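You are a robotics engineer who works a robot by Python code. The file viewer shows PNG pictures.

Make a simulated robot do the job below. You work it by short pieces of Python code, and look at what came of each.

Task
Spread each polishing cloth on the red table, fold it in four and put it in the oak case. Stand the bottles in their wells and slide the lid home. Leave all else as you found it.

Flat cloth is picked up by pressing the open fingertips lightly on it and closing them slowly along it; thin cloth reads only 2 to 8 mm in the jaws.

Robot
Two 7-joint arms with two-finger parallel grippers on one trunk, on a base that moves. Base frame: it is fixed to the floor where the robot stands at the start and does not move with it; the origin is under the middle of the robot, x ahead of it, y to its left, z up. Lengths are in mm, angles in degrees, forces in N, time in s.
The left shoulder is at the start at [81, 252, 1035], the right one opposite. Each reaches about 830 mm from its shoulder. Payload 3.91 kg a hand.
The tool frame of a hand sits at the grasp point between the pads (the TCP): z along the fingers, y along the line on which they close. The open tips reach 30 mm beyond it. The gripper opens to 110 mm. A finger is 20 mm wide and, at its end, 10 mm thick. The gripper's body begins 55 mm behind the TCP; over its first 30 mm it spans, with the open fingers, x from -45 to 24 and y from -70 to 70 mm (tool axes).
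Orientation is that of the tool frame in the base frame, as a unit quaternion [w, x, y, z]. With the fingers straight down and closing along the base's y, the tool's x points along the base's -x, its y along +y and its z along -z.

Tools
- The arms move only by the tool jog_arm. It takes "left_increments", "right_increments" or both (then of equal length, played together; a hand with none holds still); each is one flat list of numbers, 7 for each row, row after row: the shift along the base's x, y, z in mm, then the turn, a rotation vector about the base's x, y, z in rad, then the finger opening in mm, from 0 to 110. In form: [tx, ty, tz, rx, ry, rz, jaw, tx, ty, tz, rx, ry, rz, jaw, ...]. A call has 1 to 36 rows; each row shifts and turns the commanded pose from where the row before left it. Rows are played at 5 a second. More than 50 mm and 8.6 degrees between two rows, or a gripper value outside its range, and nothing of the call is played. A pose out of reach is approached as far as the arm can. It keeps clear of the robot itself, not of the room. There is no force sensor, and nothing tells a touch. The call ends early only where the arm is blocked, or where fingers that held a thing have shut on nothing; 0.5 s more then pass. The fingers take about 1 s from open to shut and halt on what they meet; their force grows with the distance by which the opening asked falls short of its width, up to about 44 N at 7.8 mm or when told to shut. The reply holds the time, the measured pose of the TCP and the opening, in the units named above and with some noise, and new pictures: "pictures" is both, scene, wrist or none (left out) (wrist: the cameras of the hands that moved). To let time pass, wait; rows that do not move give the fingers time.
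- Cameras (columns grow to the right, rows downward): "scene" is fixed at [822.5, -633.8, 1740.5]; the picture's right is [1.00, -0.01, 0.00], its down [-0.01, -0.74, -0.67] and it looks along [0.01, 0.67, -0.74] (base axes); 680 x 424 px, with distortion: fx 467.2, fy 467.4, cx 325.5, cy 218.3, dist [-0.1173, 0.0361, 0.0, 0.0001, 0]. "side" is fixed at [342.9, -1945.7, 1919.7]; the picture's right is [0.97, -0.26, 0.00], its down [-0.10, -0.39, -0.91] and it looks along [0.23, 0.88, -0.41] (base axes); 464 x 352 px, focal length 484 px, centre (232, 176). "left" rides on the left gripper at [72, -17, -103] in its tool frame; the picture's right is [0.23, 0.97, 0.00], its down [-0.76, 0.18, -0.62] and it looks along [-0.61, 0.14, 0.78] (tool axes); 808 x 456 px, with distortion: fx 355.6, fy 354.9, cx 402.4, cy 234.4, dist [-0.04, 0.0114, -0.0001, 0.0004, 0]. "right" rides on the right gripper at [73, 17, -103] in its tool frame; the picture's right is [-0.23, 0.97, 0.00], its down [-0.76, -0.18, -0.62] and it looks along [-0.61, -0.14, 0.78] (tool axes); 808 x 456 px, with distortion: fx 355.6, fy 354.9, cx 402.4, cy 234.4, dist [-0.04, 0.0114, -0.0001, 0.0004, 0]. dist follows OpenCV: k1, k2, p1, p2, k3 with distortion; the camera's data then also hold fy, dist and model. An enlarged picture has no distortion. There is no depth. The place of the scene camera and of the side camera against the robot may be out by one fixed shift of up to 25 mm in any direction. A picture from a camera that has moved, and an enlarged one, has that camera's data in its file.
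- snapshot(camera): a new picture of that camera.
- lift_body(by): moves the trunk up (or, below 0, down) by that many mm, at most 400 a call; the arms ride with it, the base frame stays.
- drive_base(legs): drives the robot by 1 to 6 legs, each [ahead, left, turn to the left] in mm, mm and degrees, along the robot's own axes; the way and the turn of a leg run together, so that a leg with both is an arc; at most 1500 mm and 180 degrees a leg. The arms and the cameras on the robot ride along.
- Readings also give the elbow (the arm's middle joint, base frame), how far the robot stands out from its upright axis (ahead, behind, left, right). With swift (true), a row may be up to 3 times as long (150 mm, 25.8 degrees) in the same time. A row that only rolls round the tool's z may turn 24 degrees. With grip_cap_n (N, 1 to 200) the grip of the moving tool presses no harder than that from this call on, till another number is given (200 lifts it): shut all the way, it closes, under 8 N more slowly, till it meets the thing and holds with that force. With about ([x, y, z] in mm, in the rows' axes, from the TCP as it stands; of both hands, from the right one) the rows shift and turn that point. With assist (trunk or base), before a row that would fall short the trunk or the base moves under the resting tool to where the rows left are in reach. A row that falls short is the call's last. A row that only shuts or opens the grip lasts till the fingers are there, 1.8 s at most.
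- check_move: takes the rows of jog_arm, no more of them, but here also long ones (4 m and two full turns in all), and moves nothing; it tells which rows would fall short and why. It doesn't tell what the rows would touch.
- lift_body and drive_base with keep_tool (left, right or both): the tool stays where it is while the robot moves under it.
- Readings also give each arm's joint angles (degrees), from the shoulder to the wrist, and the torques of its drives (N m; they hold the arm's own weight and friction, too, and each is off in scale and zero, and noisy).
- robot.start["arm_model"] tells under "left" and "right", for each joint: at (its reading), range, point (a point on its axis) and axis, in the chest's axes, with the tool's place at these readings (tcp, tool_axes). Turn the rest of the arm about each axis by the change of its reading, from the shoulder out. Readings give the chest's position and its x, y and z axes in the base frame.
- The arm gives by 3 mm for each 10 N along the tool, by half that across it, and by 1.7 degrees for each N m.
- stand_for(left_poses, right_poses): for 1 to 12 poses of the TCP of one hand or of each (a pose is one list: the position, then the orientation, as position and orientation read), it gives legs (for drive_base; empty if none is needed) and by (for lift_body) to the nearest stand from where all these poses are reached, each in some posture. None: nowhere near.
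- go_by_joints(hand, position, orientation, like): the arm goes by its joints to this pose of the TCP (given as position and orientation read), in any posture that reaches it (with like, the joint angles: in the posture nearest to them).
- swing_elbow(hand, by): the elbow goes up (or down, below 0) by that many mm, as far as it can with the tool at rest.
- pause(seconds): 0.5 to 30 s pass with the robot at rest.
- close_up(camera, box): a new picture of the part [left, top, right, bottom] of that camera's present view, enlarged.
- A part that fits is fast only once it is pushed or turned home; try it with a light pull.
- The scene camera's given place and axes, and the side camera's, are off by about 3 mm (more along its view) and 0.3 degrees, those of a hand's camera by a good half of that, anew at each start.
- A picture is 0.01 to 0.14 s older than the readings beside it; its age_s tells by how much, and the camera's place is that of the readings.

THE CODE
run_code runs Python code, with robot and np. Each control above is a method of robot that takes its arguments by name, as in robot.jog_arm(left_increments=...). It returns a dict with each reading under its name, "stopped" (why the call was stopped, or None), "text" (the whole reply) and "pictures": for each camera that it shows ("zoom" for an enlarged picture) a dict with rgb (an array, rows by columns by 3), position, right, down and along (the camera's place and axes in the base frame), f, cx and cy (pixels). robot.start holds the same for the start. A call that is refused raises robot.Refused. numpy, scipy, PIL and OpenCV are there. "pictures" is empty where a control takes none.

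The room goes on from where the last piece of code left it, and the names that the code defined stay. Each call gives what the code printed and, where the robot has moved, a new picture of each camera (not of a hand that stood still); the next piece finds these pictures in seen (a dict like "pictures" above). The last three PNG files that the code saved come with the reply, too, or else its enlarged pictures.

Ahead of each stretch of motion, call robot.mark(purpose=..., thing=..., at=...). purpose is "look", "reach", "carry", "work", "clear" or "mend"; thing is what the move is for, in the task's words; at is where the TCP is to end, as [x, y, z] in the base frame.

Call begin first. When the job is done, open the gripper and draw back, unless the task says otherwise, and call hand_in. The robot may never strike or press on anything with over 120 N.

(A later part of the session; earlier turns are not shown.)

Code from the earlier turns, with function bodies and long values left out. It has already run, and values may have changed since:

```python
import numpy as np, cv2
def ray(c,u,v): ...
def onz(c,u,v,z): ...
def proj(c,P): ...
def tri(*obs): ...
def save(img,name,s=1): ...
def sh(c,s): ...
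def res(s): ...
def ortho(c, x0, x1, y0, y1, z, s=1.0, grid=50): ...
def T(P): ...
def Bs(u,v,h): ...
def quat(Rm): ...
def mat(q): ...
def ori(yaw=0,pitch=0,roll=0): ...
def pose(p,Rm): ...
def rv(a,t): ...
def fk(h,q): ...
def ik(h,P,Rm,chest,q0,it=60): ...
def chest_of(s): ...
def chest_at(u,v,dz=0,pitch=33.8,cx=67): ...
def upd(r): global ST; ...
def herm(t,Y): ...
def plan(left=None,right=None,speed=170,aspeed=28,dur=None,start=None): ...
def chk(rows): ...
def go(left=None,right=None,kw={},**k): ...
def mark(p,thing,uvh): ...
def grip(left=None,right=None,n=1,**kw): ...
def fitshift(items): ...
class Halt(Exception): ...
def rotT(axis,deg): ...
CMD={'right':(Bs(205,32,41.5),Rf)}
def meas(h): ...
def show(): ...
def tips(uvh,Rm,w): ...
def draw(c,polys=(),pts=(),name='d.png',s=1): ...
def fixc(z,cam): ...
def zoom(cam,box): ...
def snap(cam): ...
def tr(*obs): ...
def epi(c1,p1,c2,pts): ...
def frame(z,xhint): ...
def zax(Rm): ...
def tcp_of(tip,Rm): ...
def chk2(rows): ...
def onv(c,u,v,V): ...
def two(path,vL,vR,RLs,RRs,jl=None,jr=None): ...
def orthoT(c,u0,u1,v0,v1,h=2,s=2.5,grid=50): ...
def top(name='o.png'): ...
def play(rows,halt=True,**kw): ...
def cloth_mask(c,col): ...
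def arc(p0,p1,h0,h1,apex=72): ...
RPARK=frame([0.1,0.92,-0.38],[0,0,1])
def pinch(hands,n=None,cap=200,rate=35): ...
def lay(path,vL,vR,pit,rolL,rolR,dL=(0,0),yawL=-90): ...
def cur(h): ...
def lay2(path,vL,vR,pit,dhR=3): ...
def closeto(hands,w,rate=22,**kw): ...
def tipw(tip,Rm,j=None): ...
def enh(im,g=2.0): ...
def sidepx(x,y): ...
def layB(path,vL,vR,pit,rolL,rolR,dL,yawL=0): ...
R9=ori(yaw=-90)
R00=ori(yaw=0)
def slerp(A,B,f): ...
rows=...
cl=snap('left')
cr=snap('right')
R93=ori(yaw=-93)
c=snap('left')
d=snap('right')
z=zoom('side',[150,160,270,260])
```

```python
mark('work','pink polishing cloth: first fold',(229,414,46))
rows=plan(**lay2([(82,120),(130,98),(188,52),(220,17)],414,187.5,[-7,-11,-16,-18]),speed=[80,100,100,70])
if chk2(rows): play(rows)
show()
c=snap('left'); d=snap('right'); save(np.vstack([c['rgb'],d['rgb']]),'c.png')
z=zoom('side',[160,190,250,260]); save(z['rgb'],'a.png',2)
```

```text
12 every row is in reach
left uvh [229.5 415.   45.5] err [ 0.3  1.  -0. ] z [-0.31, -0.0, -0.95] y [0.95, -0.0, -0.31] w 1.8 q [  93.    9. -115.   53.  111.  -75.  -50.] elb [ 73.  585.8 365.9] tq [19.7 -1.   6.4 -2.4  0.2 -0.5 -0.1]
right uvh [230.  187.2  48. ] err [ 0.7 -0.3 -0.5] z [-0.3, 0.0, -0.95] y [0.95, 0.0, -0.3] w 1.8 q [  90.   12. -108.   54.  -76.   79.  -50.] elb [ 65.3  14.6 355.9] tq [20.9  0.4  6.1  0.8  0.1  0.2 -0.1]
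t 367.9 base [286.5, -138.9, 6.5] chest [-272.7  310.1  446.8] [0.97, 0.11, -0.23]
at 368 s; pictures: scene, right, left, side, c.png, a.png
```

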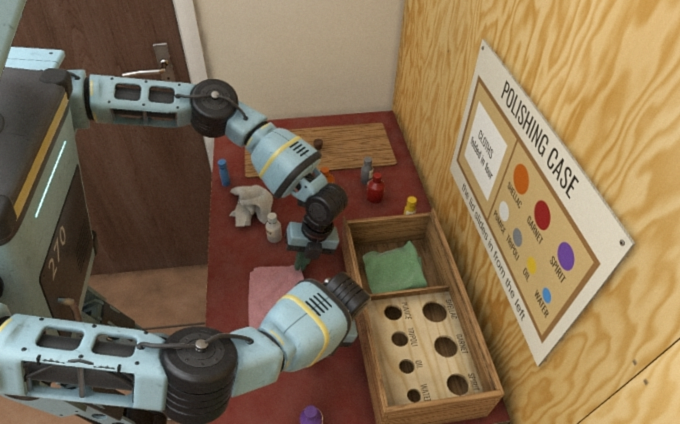

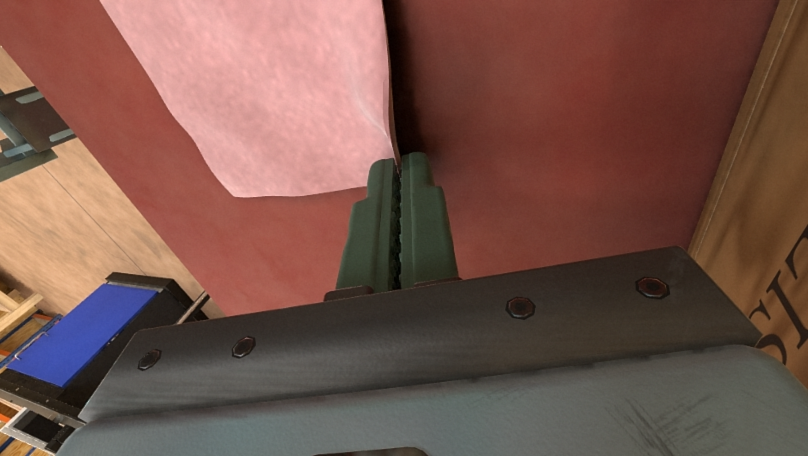

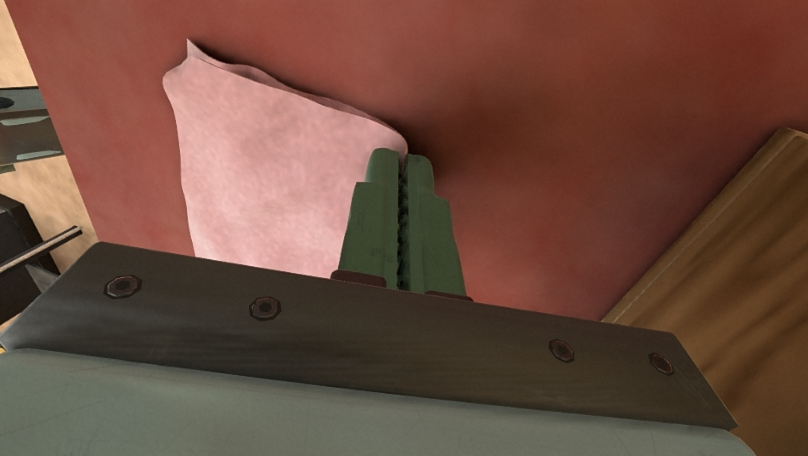

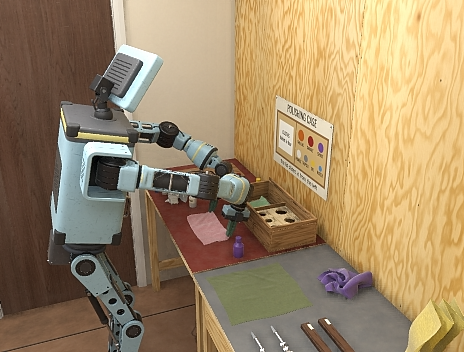

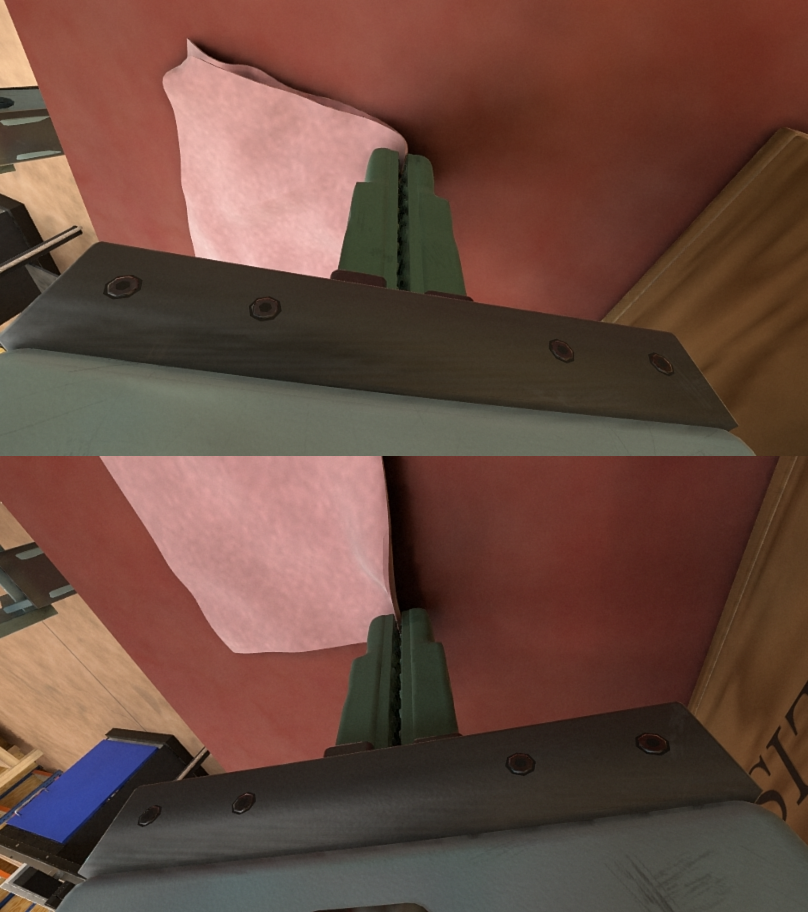

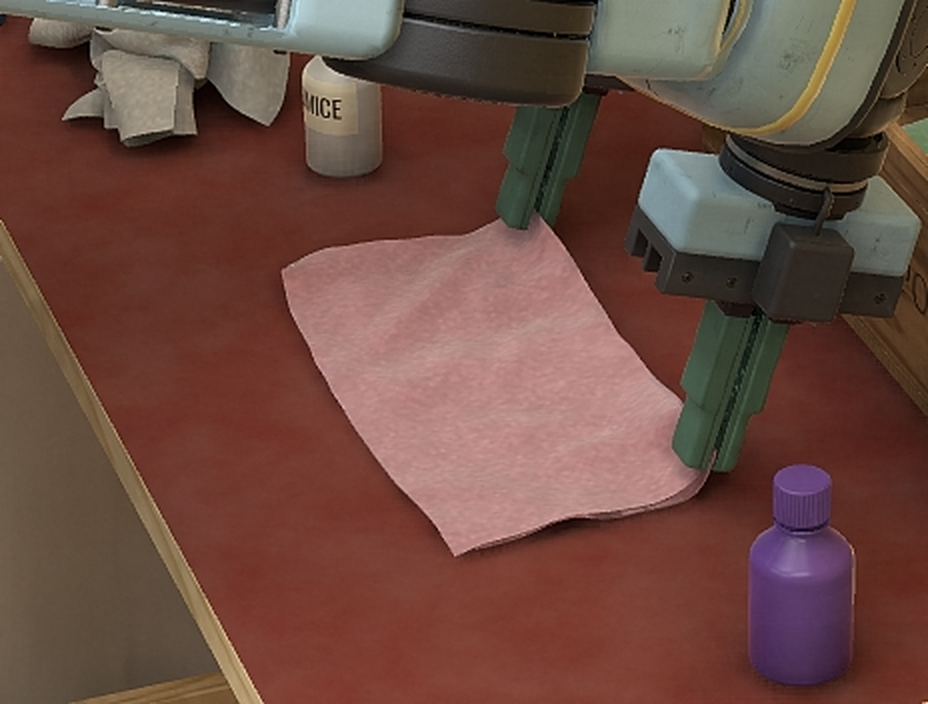

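```python
mark('clear','pink polishing cloth',(165,300,130))
pl=T(cur('left')[0]);pr=T(cur('right')[0]);Rq=ori(yaw=-90,pitch=-18)
go(left=[(pl+[4,0,1],Rq,36)],right=[(pr+[4,0,1],Rq,36)],dur=0.8)
rows=plan(left=[(pl+[14,0,45],ori(yaw=-88,pitch=-15),40),((205,365,135),ori(yaw=-48,pitch=-7),62),((165,300,135),ori(yaw=0),84)],
          right=[(pr+[14,0,48],ori(yaw=-90,pitch=-15),40),((215,130,200),slerp(Rq,RPARK,0.5),44),((160,0,250),RPARK,44)],speed=[90,170,170],aspeed=38)
if chk2(rows): play(rows)
show()
a=top()
cl=snap('left');save(orthoT(cl,-10,340,130,500,4),'b.png')
```

```text
18 every row is in reach
left uvh [165.  301.  135.1] err [-0.   1.   0.1] z [0.0, -0.0, -1.0] y [0.0, 1.0, -0.0] w 84.5 q [ 115.    2. -126.   87.  105.  -56.   77.] elb [ 78.5 547.7 490.1] tq [17.3  0.4  7.3 -3.5 -0.  -0.2 -0.1]
right uvh [160.8  -0.1 250. ] err [ 0.8 -0.1  0. ] z [0.1, 0.92, -0.38] y [0.99, -0.11, -0.0] w 42.4 q [ 76.  74. -76.  95. -28.  60. -92.] elb [-147.8 -254.8  393. ] tq [12.4  5.7  8.9  1.7  0.7  0.1 -0.1]
t 373.3 base [286.5, -138.9, 6.5] chest [-272.7  310.1  446.8] [0.97, 0.11, -0.23]
at 373 s; pictures: scene, right, left, side, o.png, b.png
```

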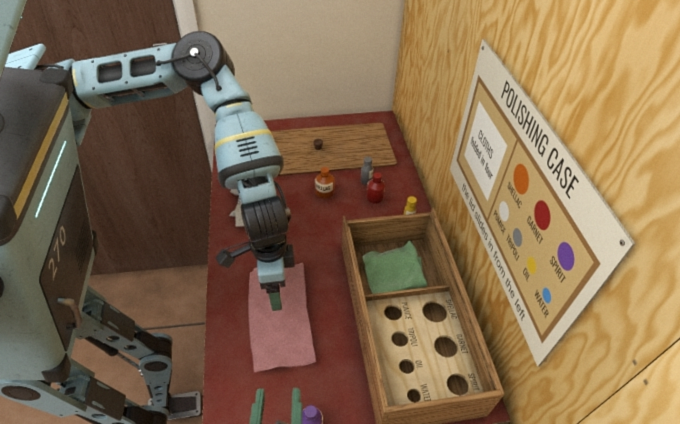

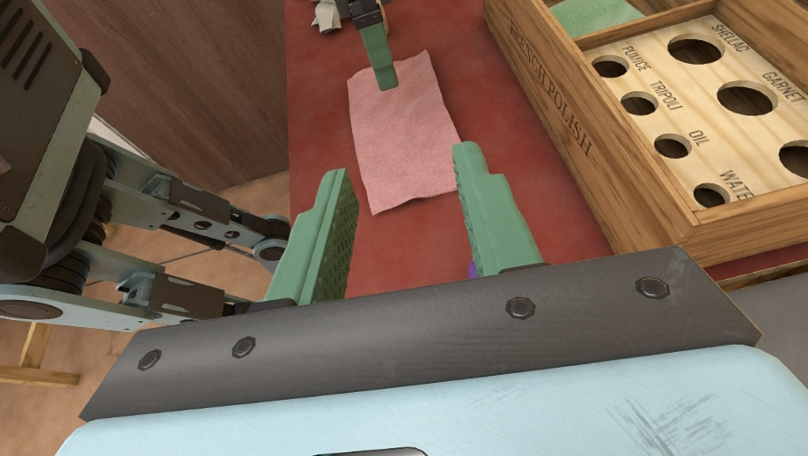

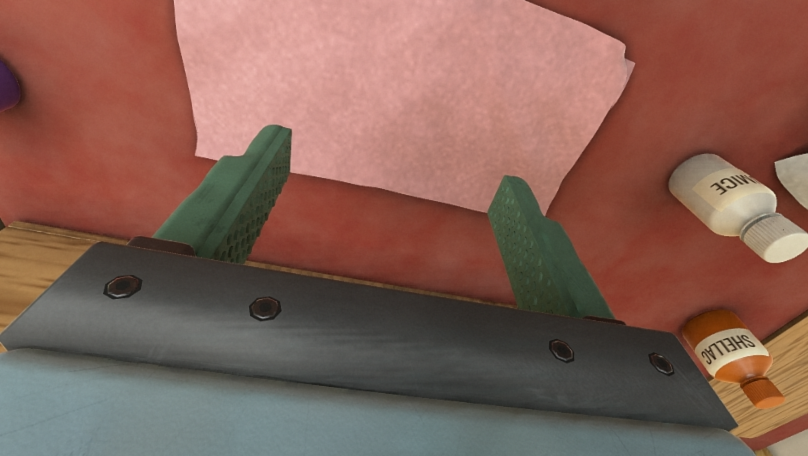

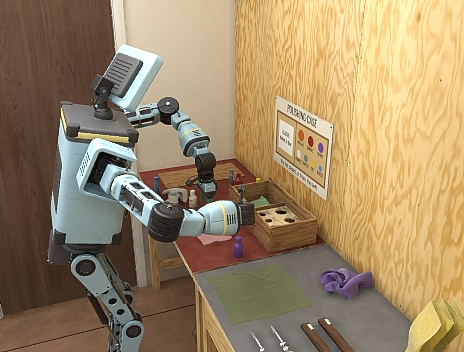

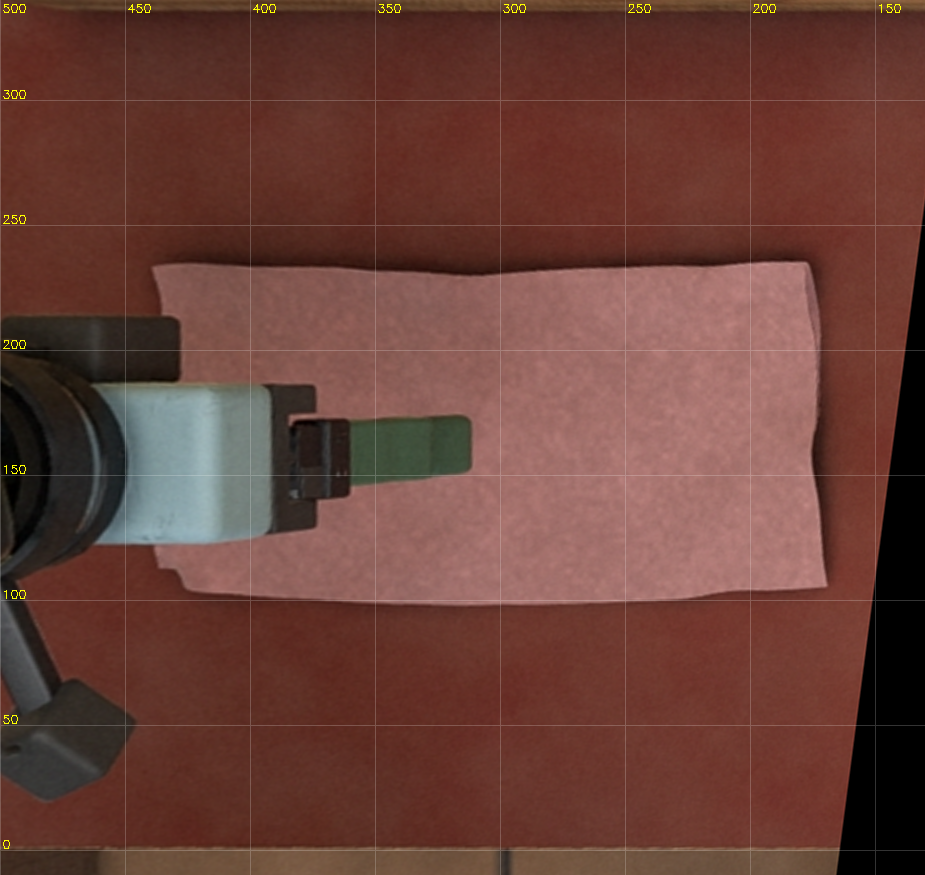

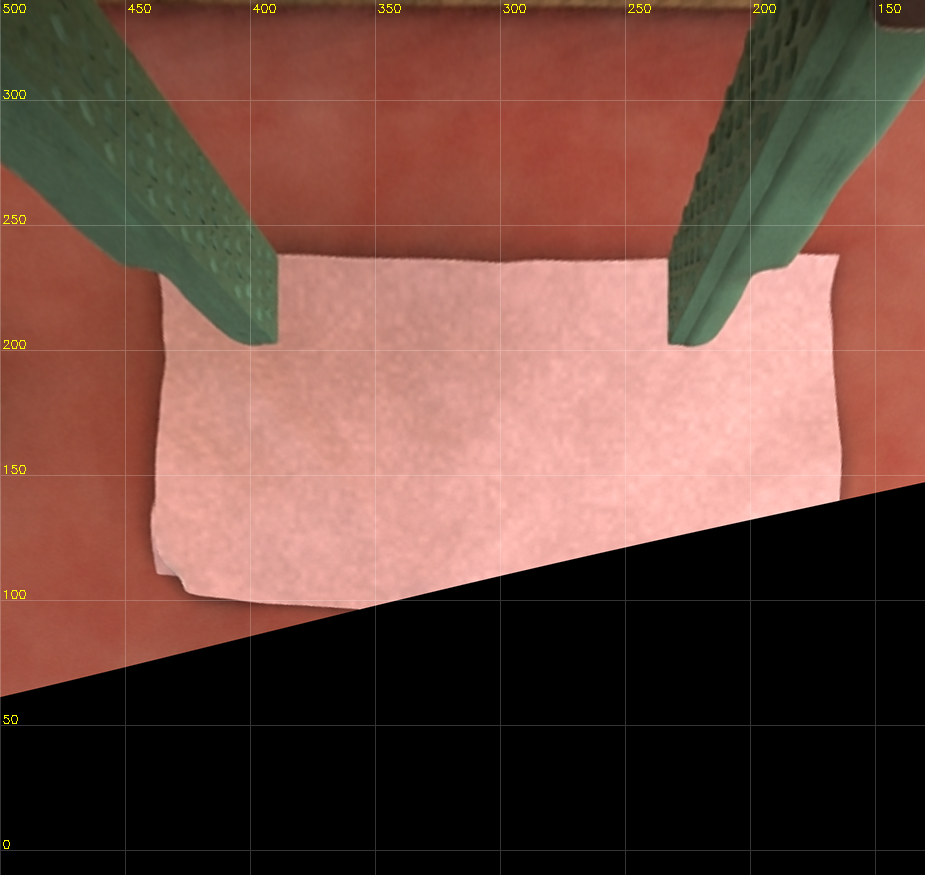

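```python
mark('reach','pink polishing cloth: middle of the strip',(170,303,33))
go(left=[((170,303,56),R00,84),((170,303,33),R00,84)],speed=[130,40])
mark('work','pink polishing cloth: second fold',(170,303,33))
closeto(['left'],36,rate=25);show()
a=zoom('scene',[235,265,330,360]);save(a['rgb'],'a.png',1.5)
c=zoom('left',[240,0,560,300]); save(c['rgb'],'b.png',1.3)
```

```text
left uvh [170.6 302.9  35.4] err [ 0.6 -0.1  2.4] z [0.0, 0.01, -1.0] y [-0.0, 1.0, 0.01] w 35.1 q [  99.    0. -125.   76.   95.  -55.   76.] elb [ 79.2 538.8 399.9] tq [14.8 -1.   5.6 -1.9 -0.1 -0.1 -0.1]
right uvh [160.4   0.  250.4] err [0.4 0.  0.4] z [0.1, 0.92, -0.38] y [0.99, -0.11, -0.0] w 42.4 q [ 76.  74. -76.  96. -28.  60. -92.] elb [-147.6 -254.7  393.1] tq [11.8  6.   9.   1.8  0.8  0.1 -0.2]
t 379.3 base [286.5, -138.9, 6.5] chest [-272.9  310.   446.7] [0.97, 0.11, -0.23]
at 379 s; pictures: scene, left, side, a.png, b.png
```

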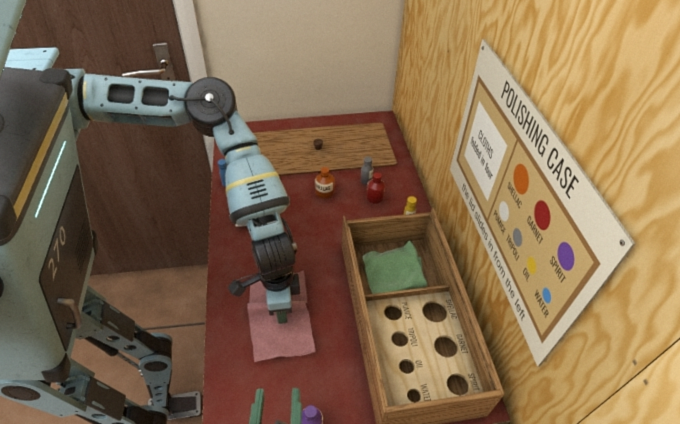

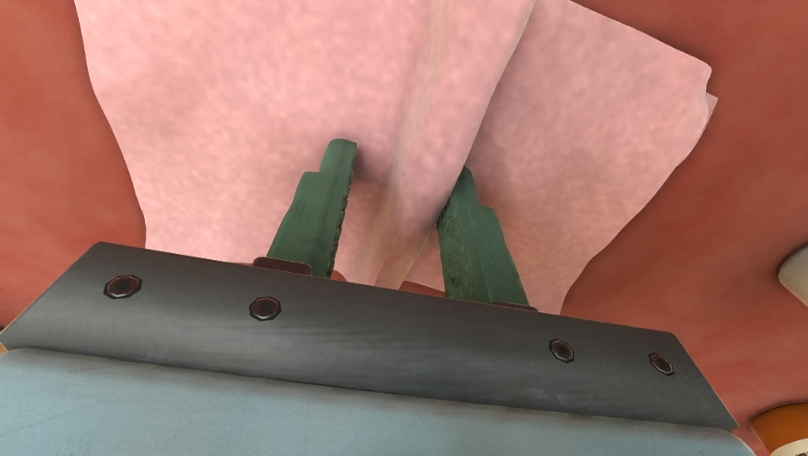

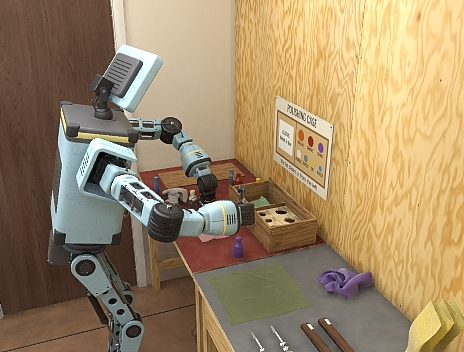

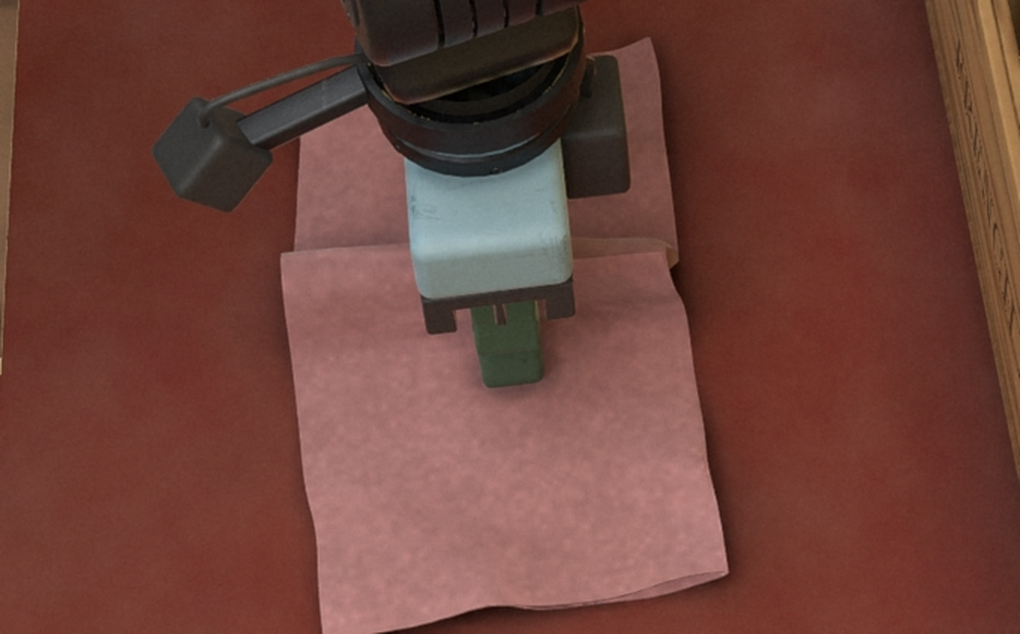

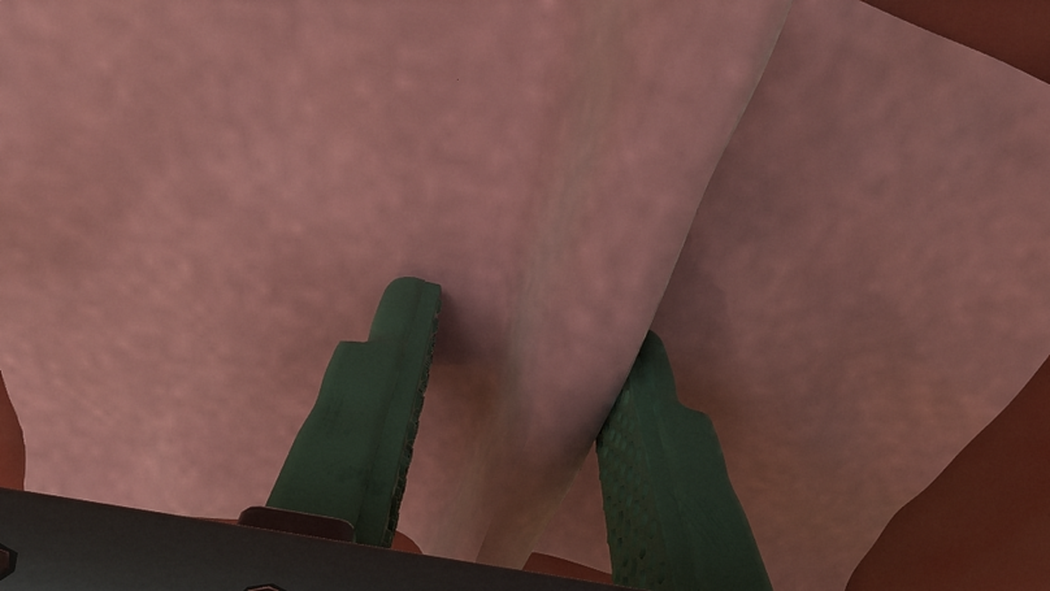

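```python
closeto(['left'],18,rate=22)
c=snap('left'); save(c['rgb'],'c.png')
pinch(['left'],rate=22);show()
a=zoom('scene',[235,265,330,360]);save(a['rgb'],'a.png',1.5)
c=zoom('left',[240,0,560,300]); save(c['rgb'],'b.png',1.3)
```

```text
left uvh [170.3 302.6  35.4] err [ 0.3 -0.4  2.3] z [-0.0, -0.0, -1.0] y [-0.0, 1.0, -0.0] w 3.1 q [  99.    1. -125.   76.   95.  -55.   76.] elb [ 78.4 540.9 400.1] tq [14.8 -0.1  5.2 -2.1 -0.1 -0.4 -0.1]
right uvh [160.3  -0.2 250.3] err [ 0.3 -0.2  0.3] z [0.1, 0.92, -0.38] y [0.99, -0.11, -0.0] w 42.4 q [ 76.  74. -76.  96. -28.  60. -92.] elb [-147.6 -254.7  393.1] tq [11.7  6.   9.1  2.1  0.8  0.1 -0.1]
t 387.5 base [286.5, -138.9, 6.5] chest [-272.9  309.9  446.7] [0.97, 0.11, -0.23]
at 388 s; pictures: scene, left, side, c.png, a.png, b.png
```

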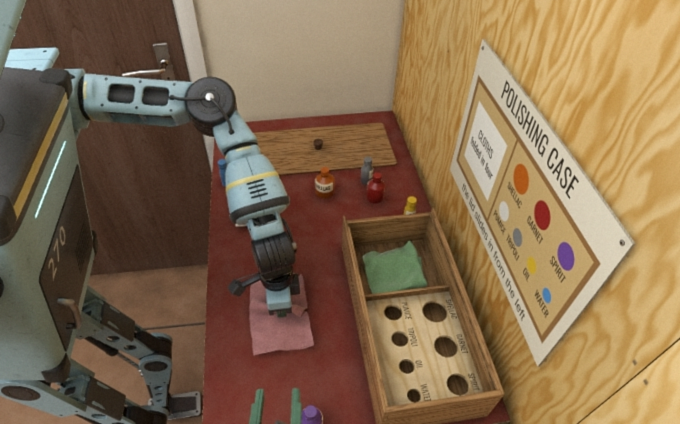

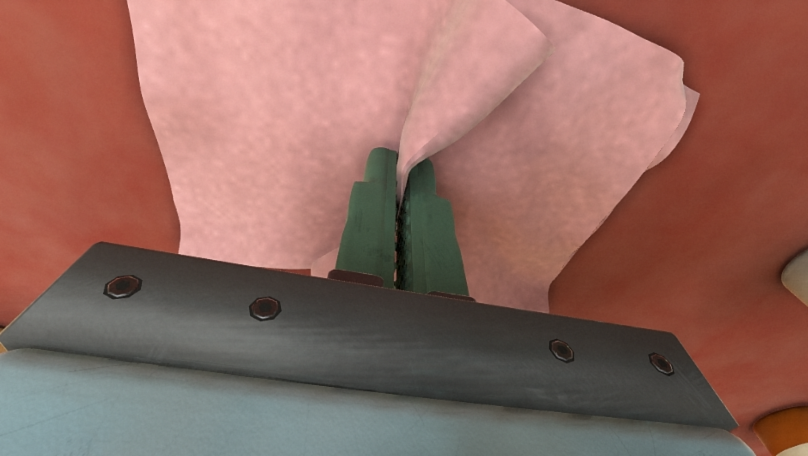

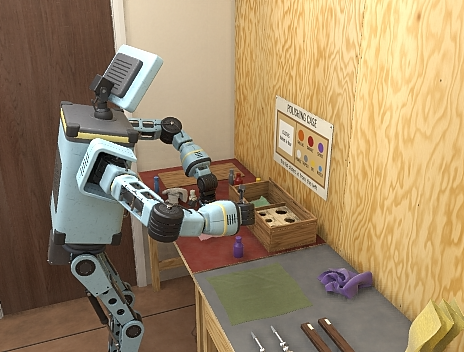

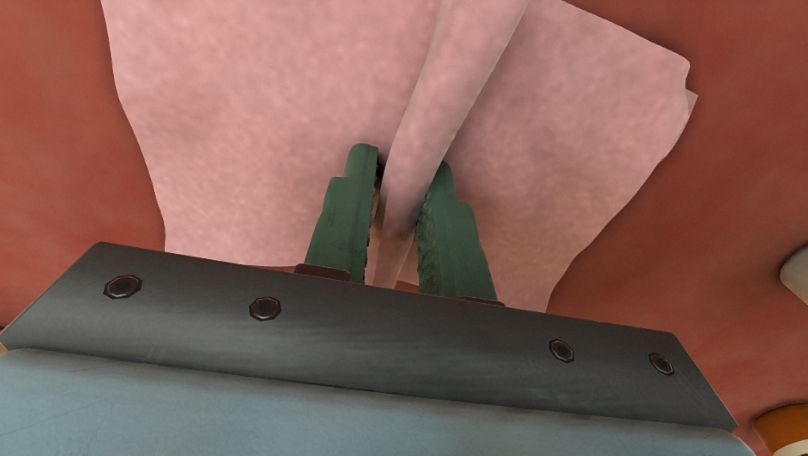

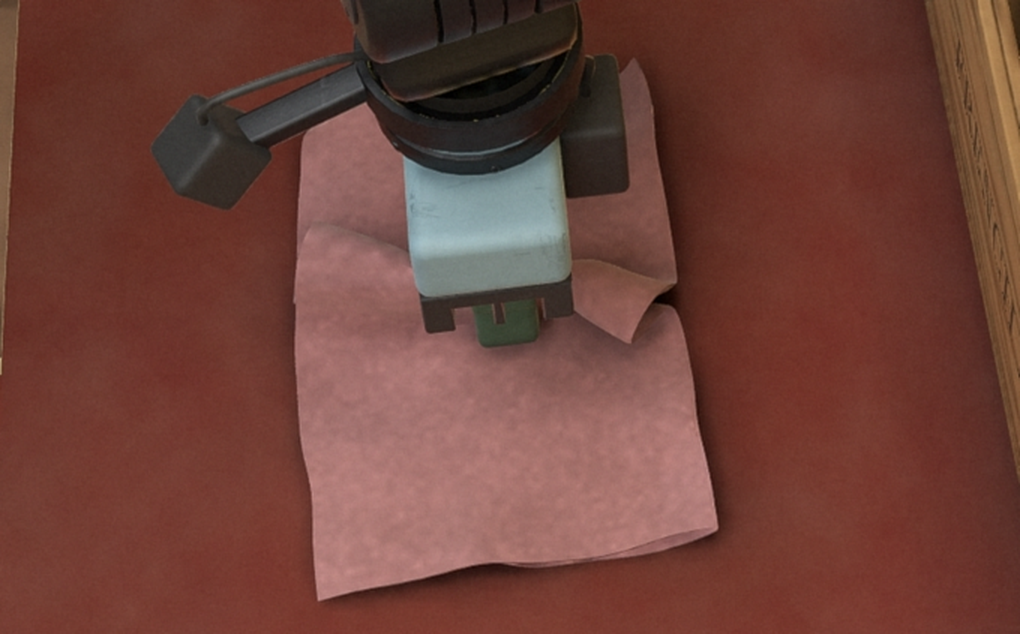

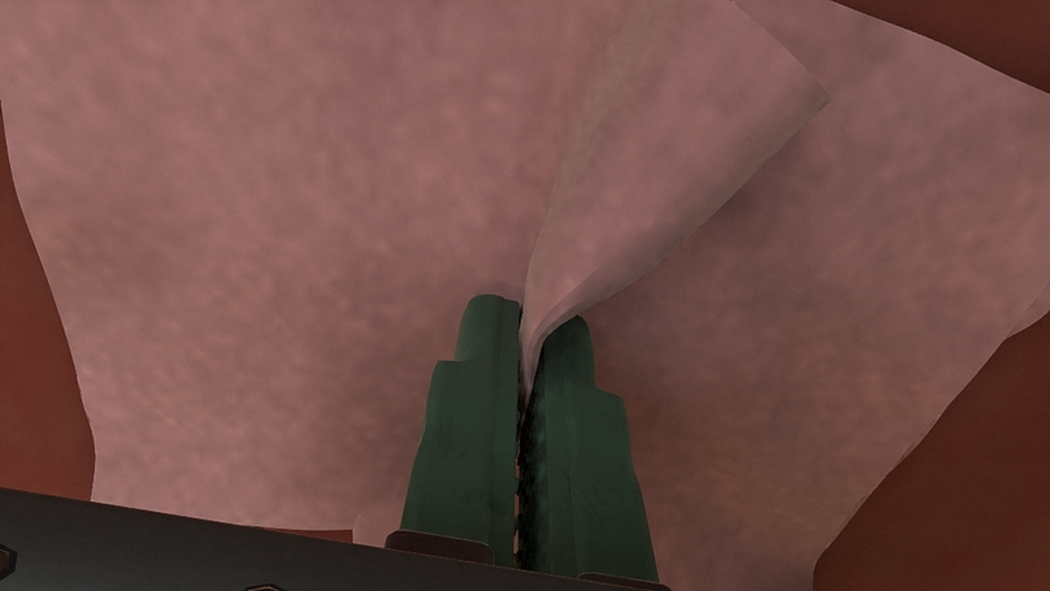

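```python
go(left=[((170,303,65),R00),((170,303,115),R00)],speed=[45,70]);show()
a=zoom('scene',[225,245,330,350]);save(a['rgb'],'a.png',1.5)
c=snap('left'); save(c['rgb'],'b.png')
z=zoom('right',[270,0,490,170]);save(z['rgb'],'c.png')
```

```text
left uvh [170.8 303.7 115.2] err [0.8 0.7 0.2] z [-0.0, -0.0, -1.0] y [-0.0, 1.0, -0.0] w 2.6 q [ 108.    4. -121.   85.   99.  -60.   77.] elb [ 81.9 559.5 454. ] tq [18.3  0.3  8.2 -2.4  0.1 -0.3 -0.1]
right uvh [160.8  -0.  250.3] err [ 0.8 -0.   0.3] z [0.1, 0.92, -0.38] y [0.99, -0.11, -0.0] w 42.4 q [ 76.  74. -76.  96. -28.  60. -92.] elb [-147.7 -254.6  392.1] tq [11.7  5.9  8.9  2.1  0.8  0.1 -0.1]
t 389.5 base [286.5, -138.9, 6.5] chest [-272.4  310.1  446.5] [0.97, 0.11, -0.23]
at 390 s; pictures: scene, left, side, a.png, b.png, c.png
```

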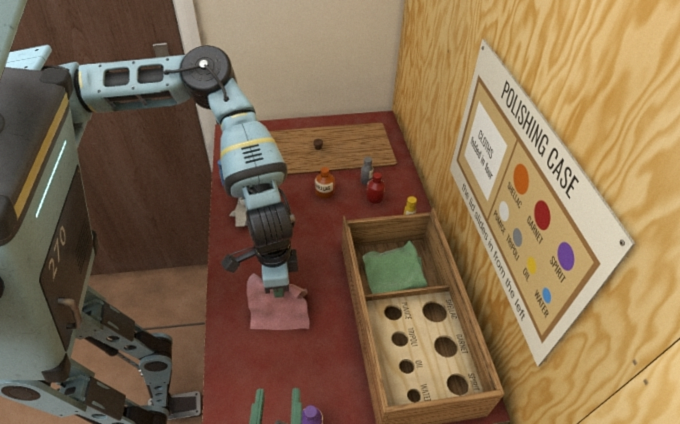

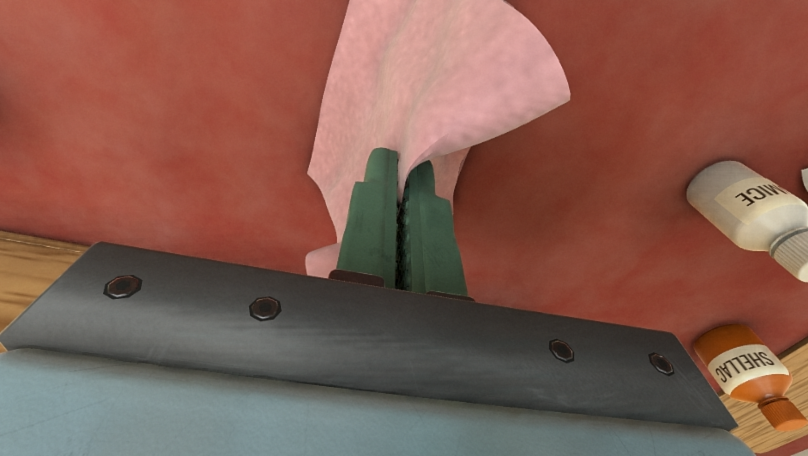

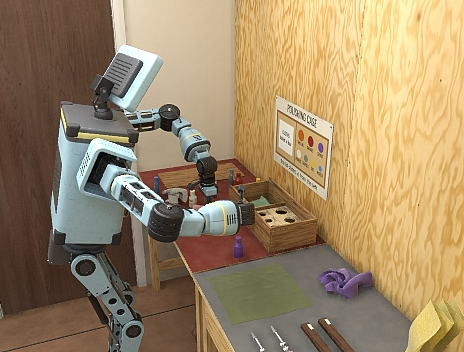

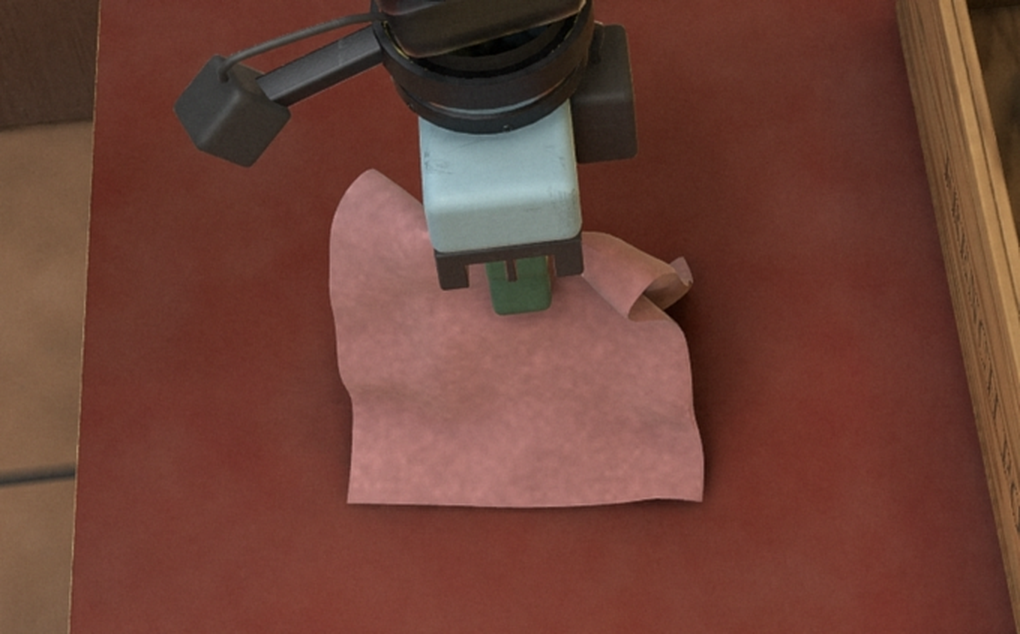

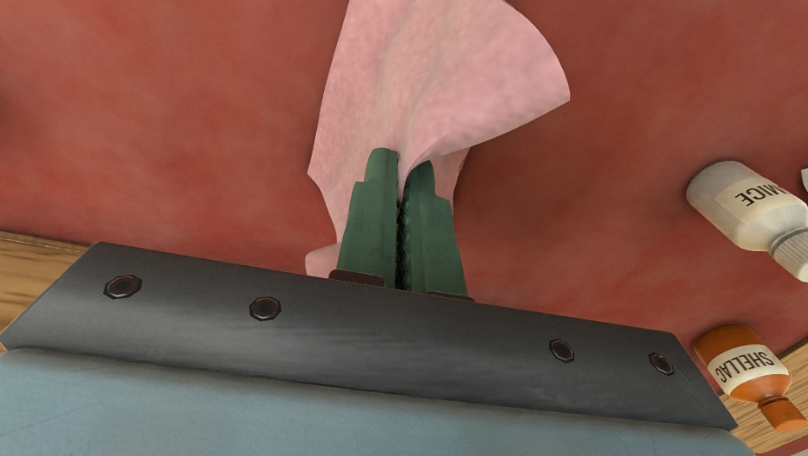

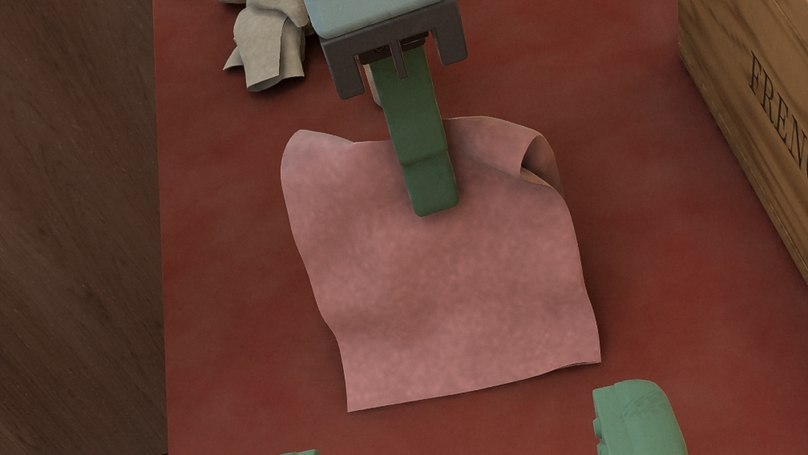

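```python
mark('carry','pink polishing cloth',(200,345,215))
go(left=[((176,310,165),R00),((200,345,215),R00)],speed=[60,80]);show()
a=zoom('scene',[235,215,345,325]);save(a['rgb'],'a.png',1.5)
c=snap('left'); save(c['rgb'],'b.png')
z=zoom('side',[180,170,250,225]);save(z['rgb'],'c.png',1.5)
```

```text
left uvh [200.5 345.6 214.7] err [ 0.5  0.6 -0.3] z [-0.0, 0.01, -1.0] y [-0.0, 1.0, 0.01] w 2.6 q [ 118.   12. -116.   88.  106.  -69.   70.] elb [ 73.3 606.4 509. ] tq [18.8  0.6  8.1 -3.3 -0.1 -0.2 -0. ]
right uvh [160.7  -0.1 250.1] err [ 0.7 -0.1  0.1] z [0.1, 0.92, -0.38] y [0.99, -0.11, -0.0] w 42.4 q [ 76.  74. -76.  96. -28.  60. -92.] elb [-147.7 -254.6  392.1] tq [12.   5.7  8.9  1.9  0.8  0.1 -0.1]
t 391.7 base [286.5, -138.9, 6.5] chest [-271.7  310.2  445.7] [0.96, 0.11, -0.24]
at 393 s; pictures: scene, left, side, a.png, b.png, c.png
```

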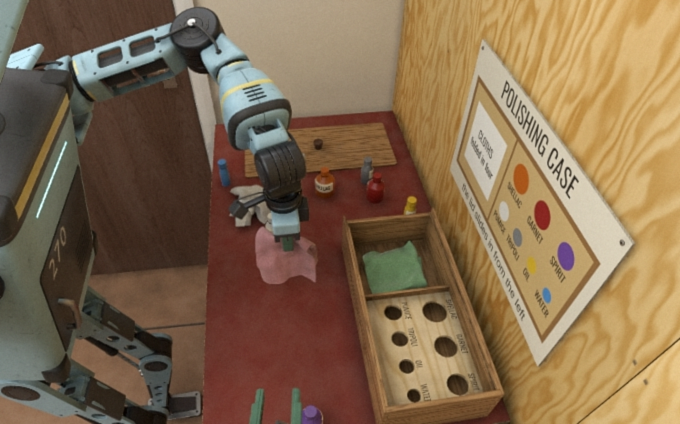

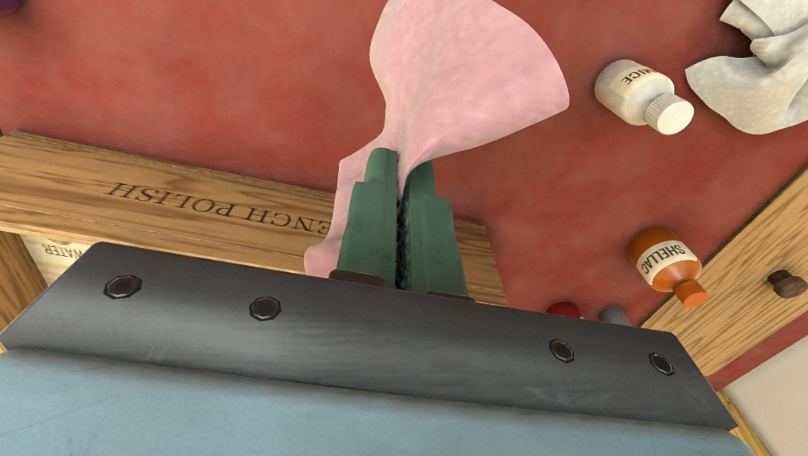

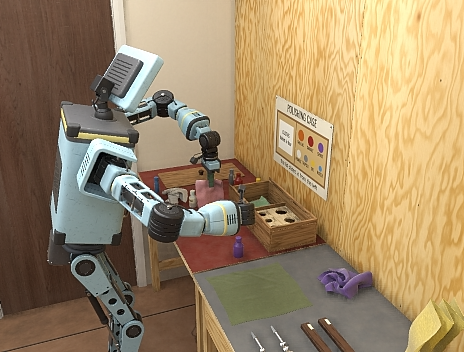

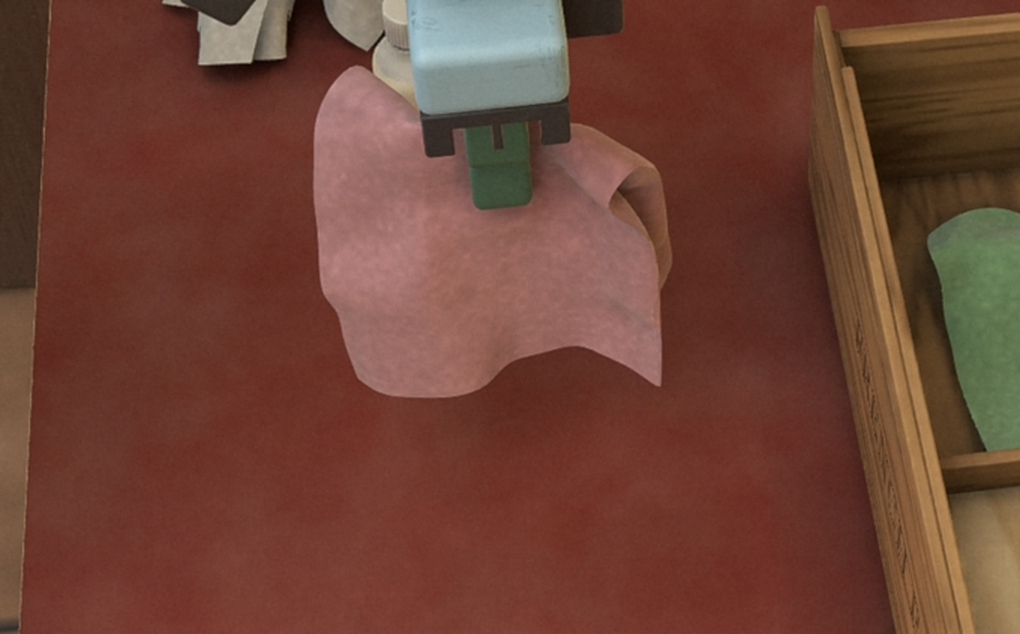

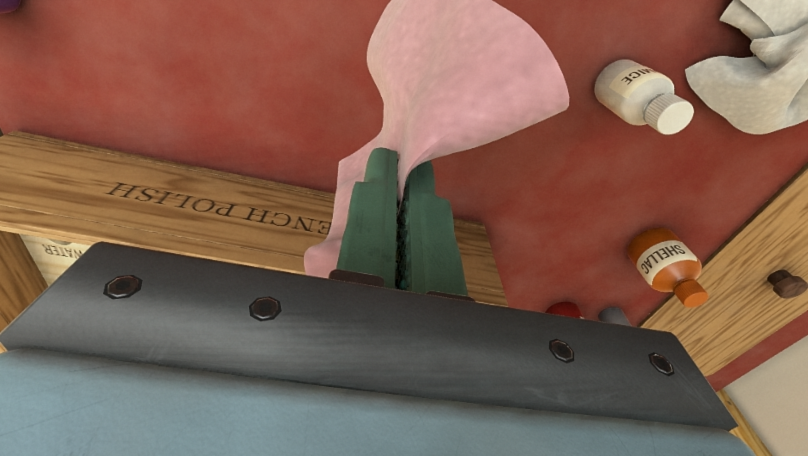

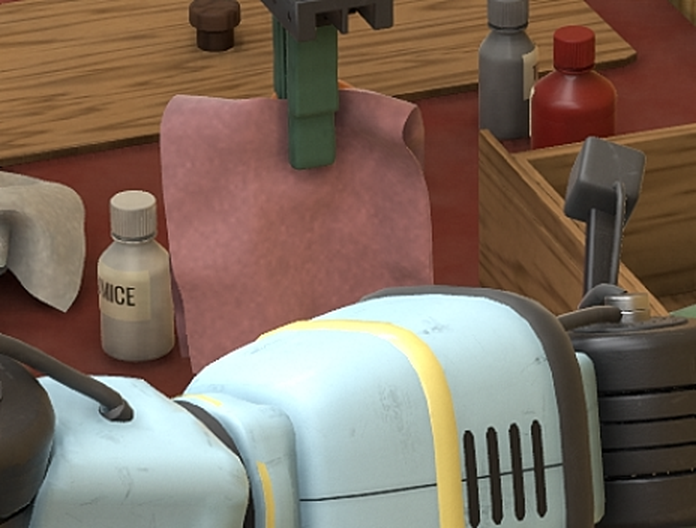

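```python
mark('carry','pink polishing cloth',(450,425,265))
go(left=[((225,385,285),R00)],speed=110)
r=upd(robot.drive_base(legs=[[175,0,0]]));CMD.clear();print(r['stopped']);show()
a=zoom('scene',[335,165,455,300]);save(a['rgb'],'a.png',1.5)
c=snap('left'); save(c['rgb'],'b.png')
```

```text
None
left uvh [395.  385.7 285.1] err  z [0.0, 0.01, -1.0] y [-0.01, 1.0, 0.01] w 2.6 q [ 124.   18. -114.   86.  111.  -75.   62.] elb [228.9 634.5 543.1] tq [18.8  0.6  8.  -3.8 -0.1 -0.1  0. ]
right uvh [331.2  -0.5 250.5] err  z [0.1, 0.92, -0.38] y [0.99, -0.11, -0.0] w 42.4 q [ 76.  74. -76.  96. -28.  60. -92.] elb [  23.5 -255.3  393.1] tq [11.8  5.7  9.   1.8  0.8  0.1 -0.1]
t 396.1 base [451.9, -114.0, 6.8] chest [-102.3  309.4  446.5] [0.97, 0.11, -0.23]
at 397 s; pictures: scene, right, left, side, a.png, b.png
```

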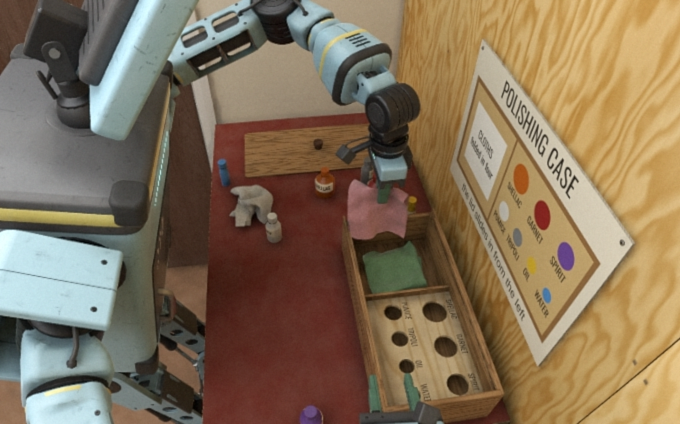

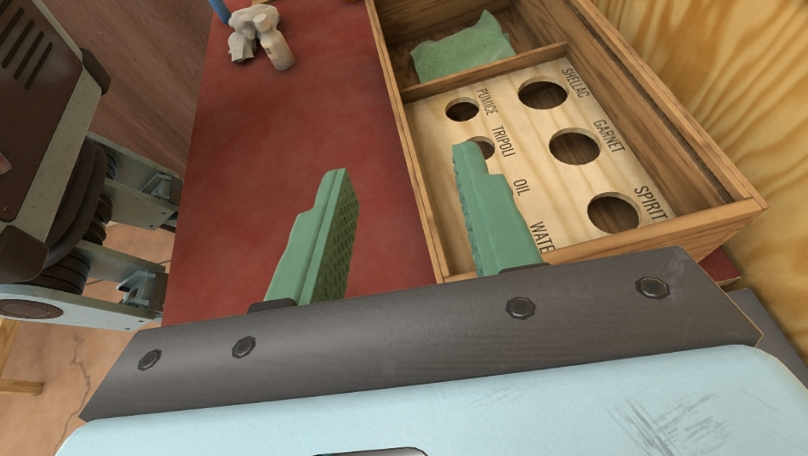

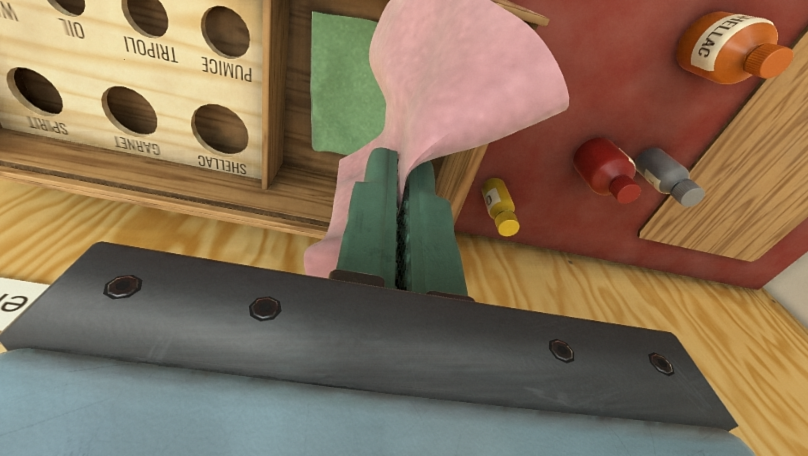

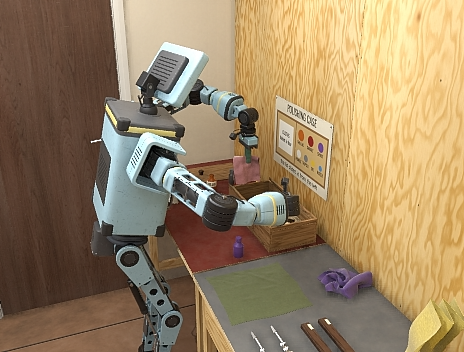

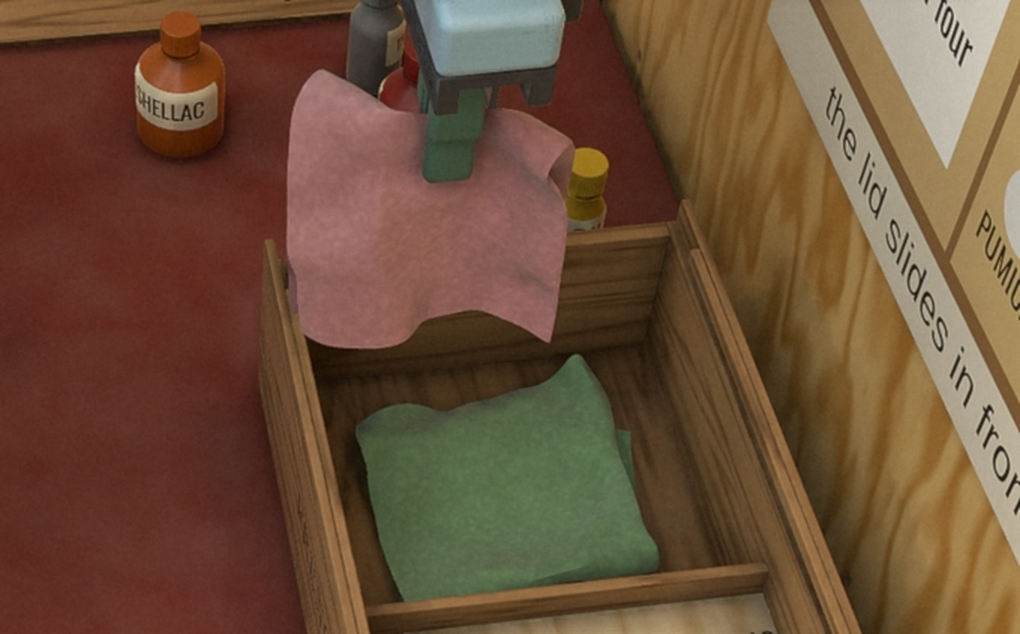

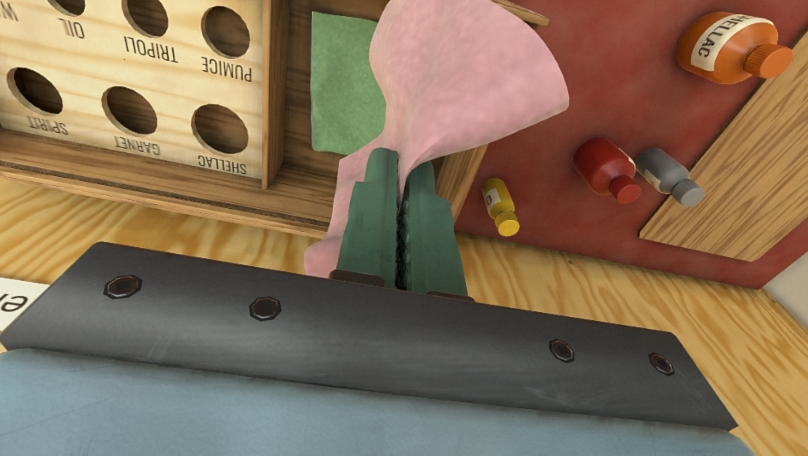

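```python
cs=zoom('scene',[345,205,445,305]);cr=zoom('right',[390,0,560,110]);cl=zoom('left',[250,0,420,180])
p,Rm=meas('left')
draw(zoom('scene',[345,150,445,250]),tips(T(p),Rm,2.6),name='a.png')
save(np.vstack([cr['rgb'],cl['rgb']]),'b.png');save(cs['rgb'],'c.png')
LEFTV=snap('left');RIGHTV=snap('right')
```

```text
at 397 s; pictures: a.png, b.png, c.png
```

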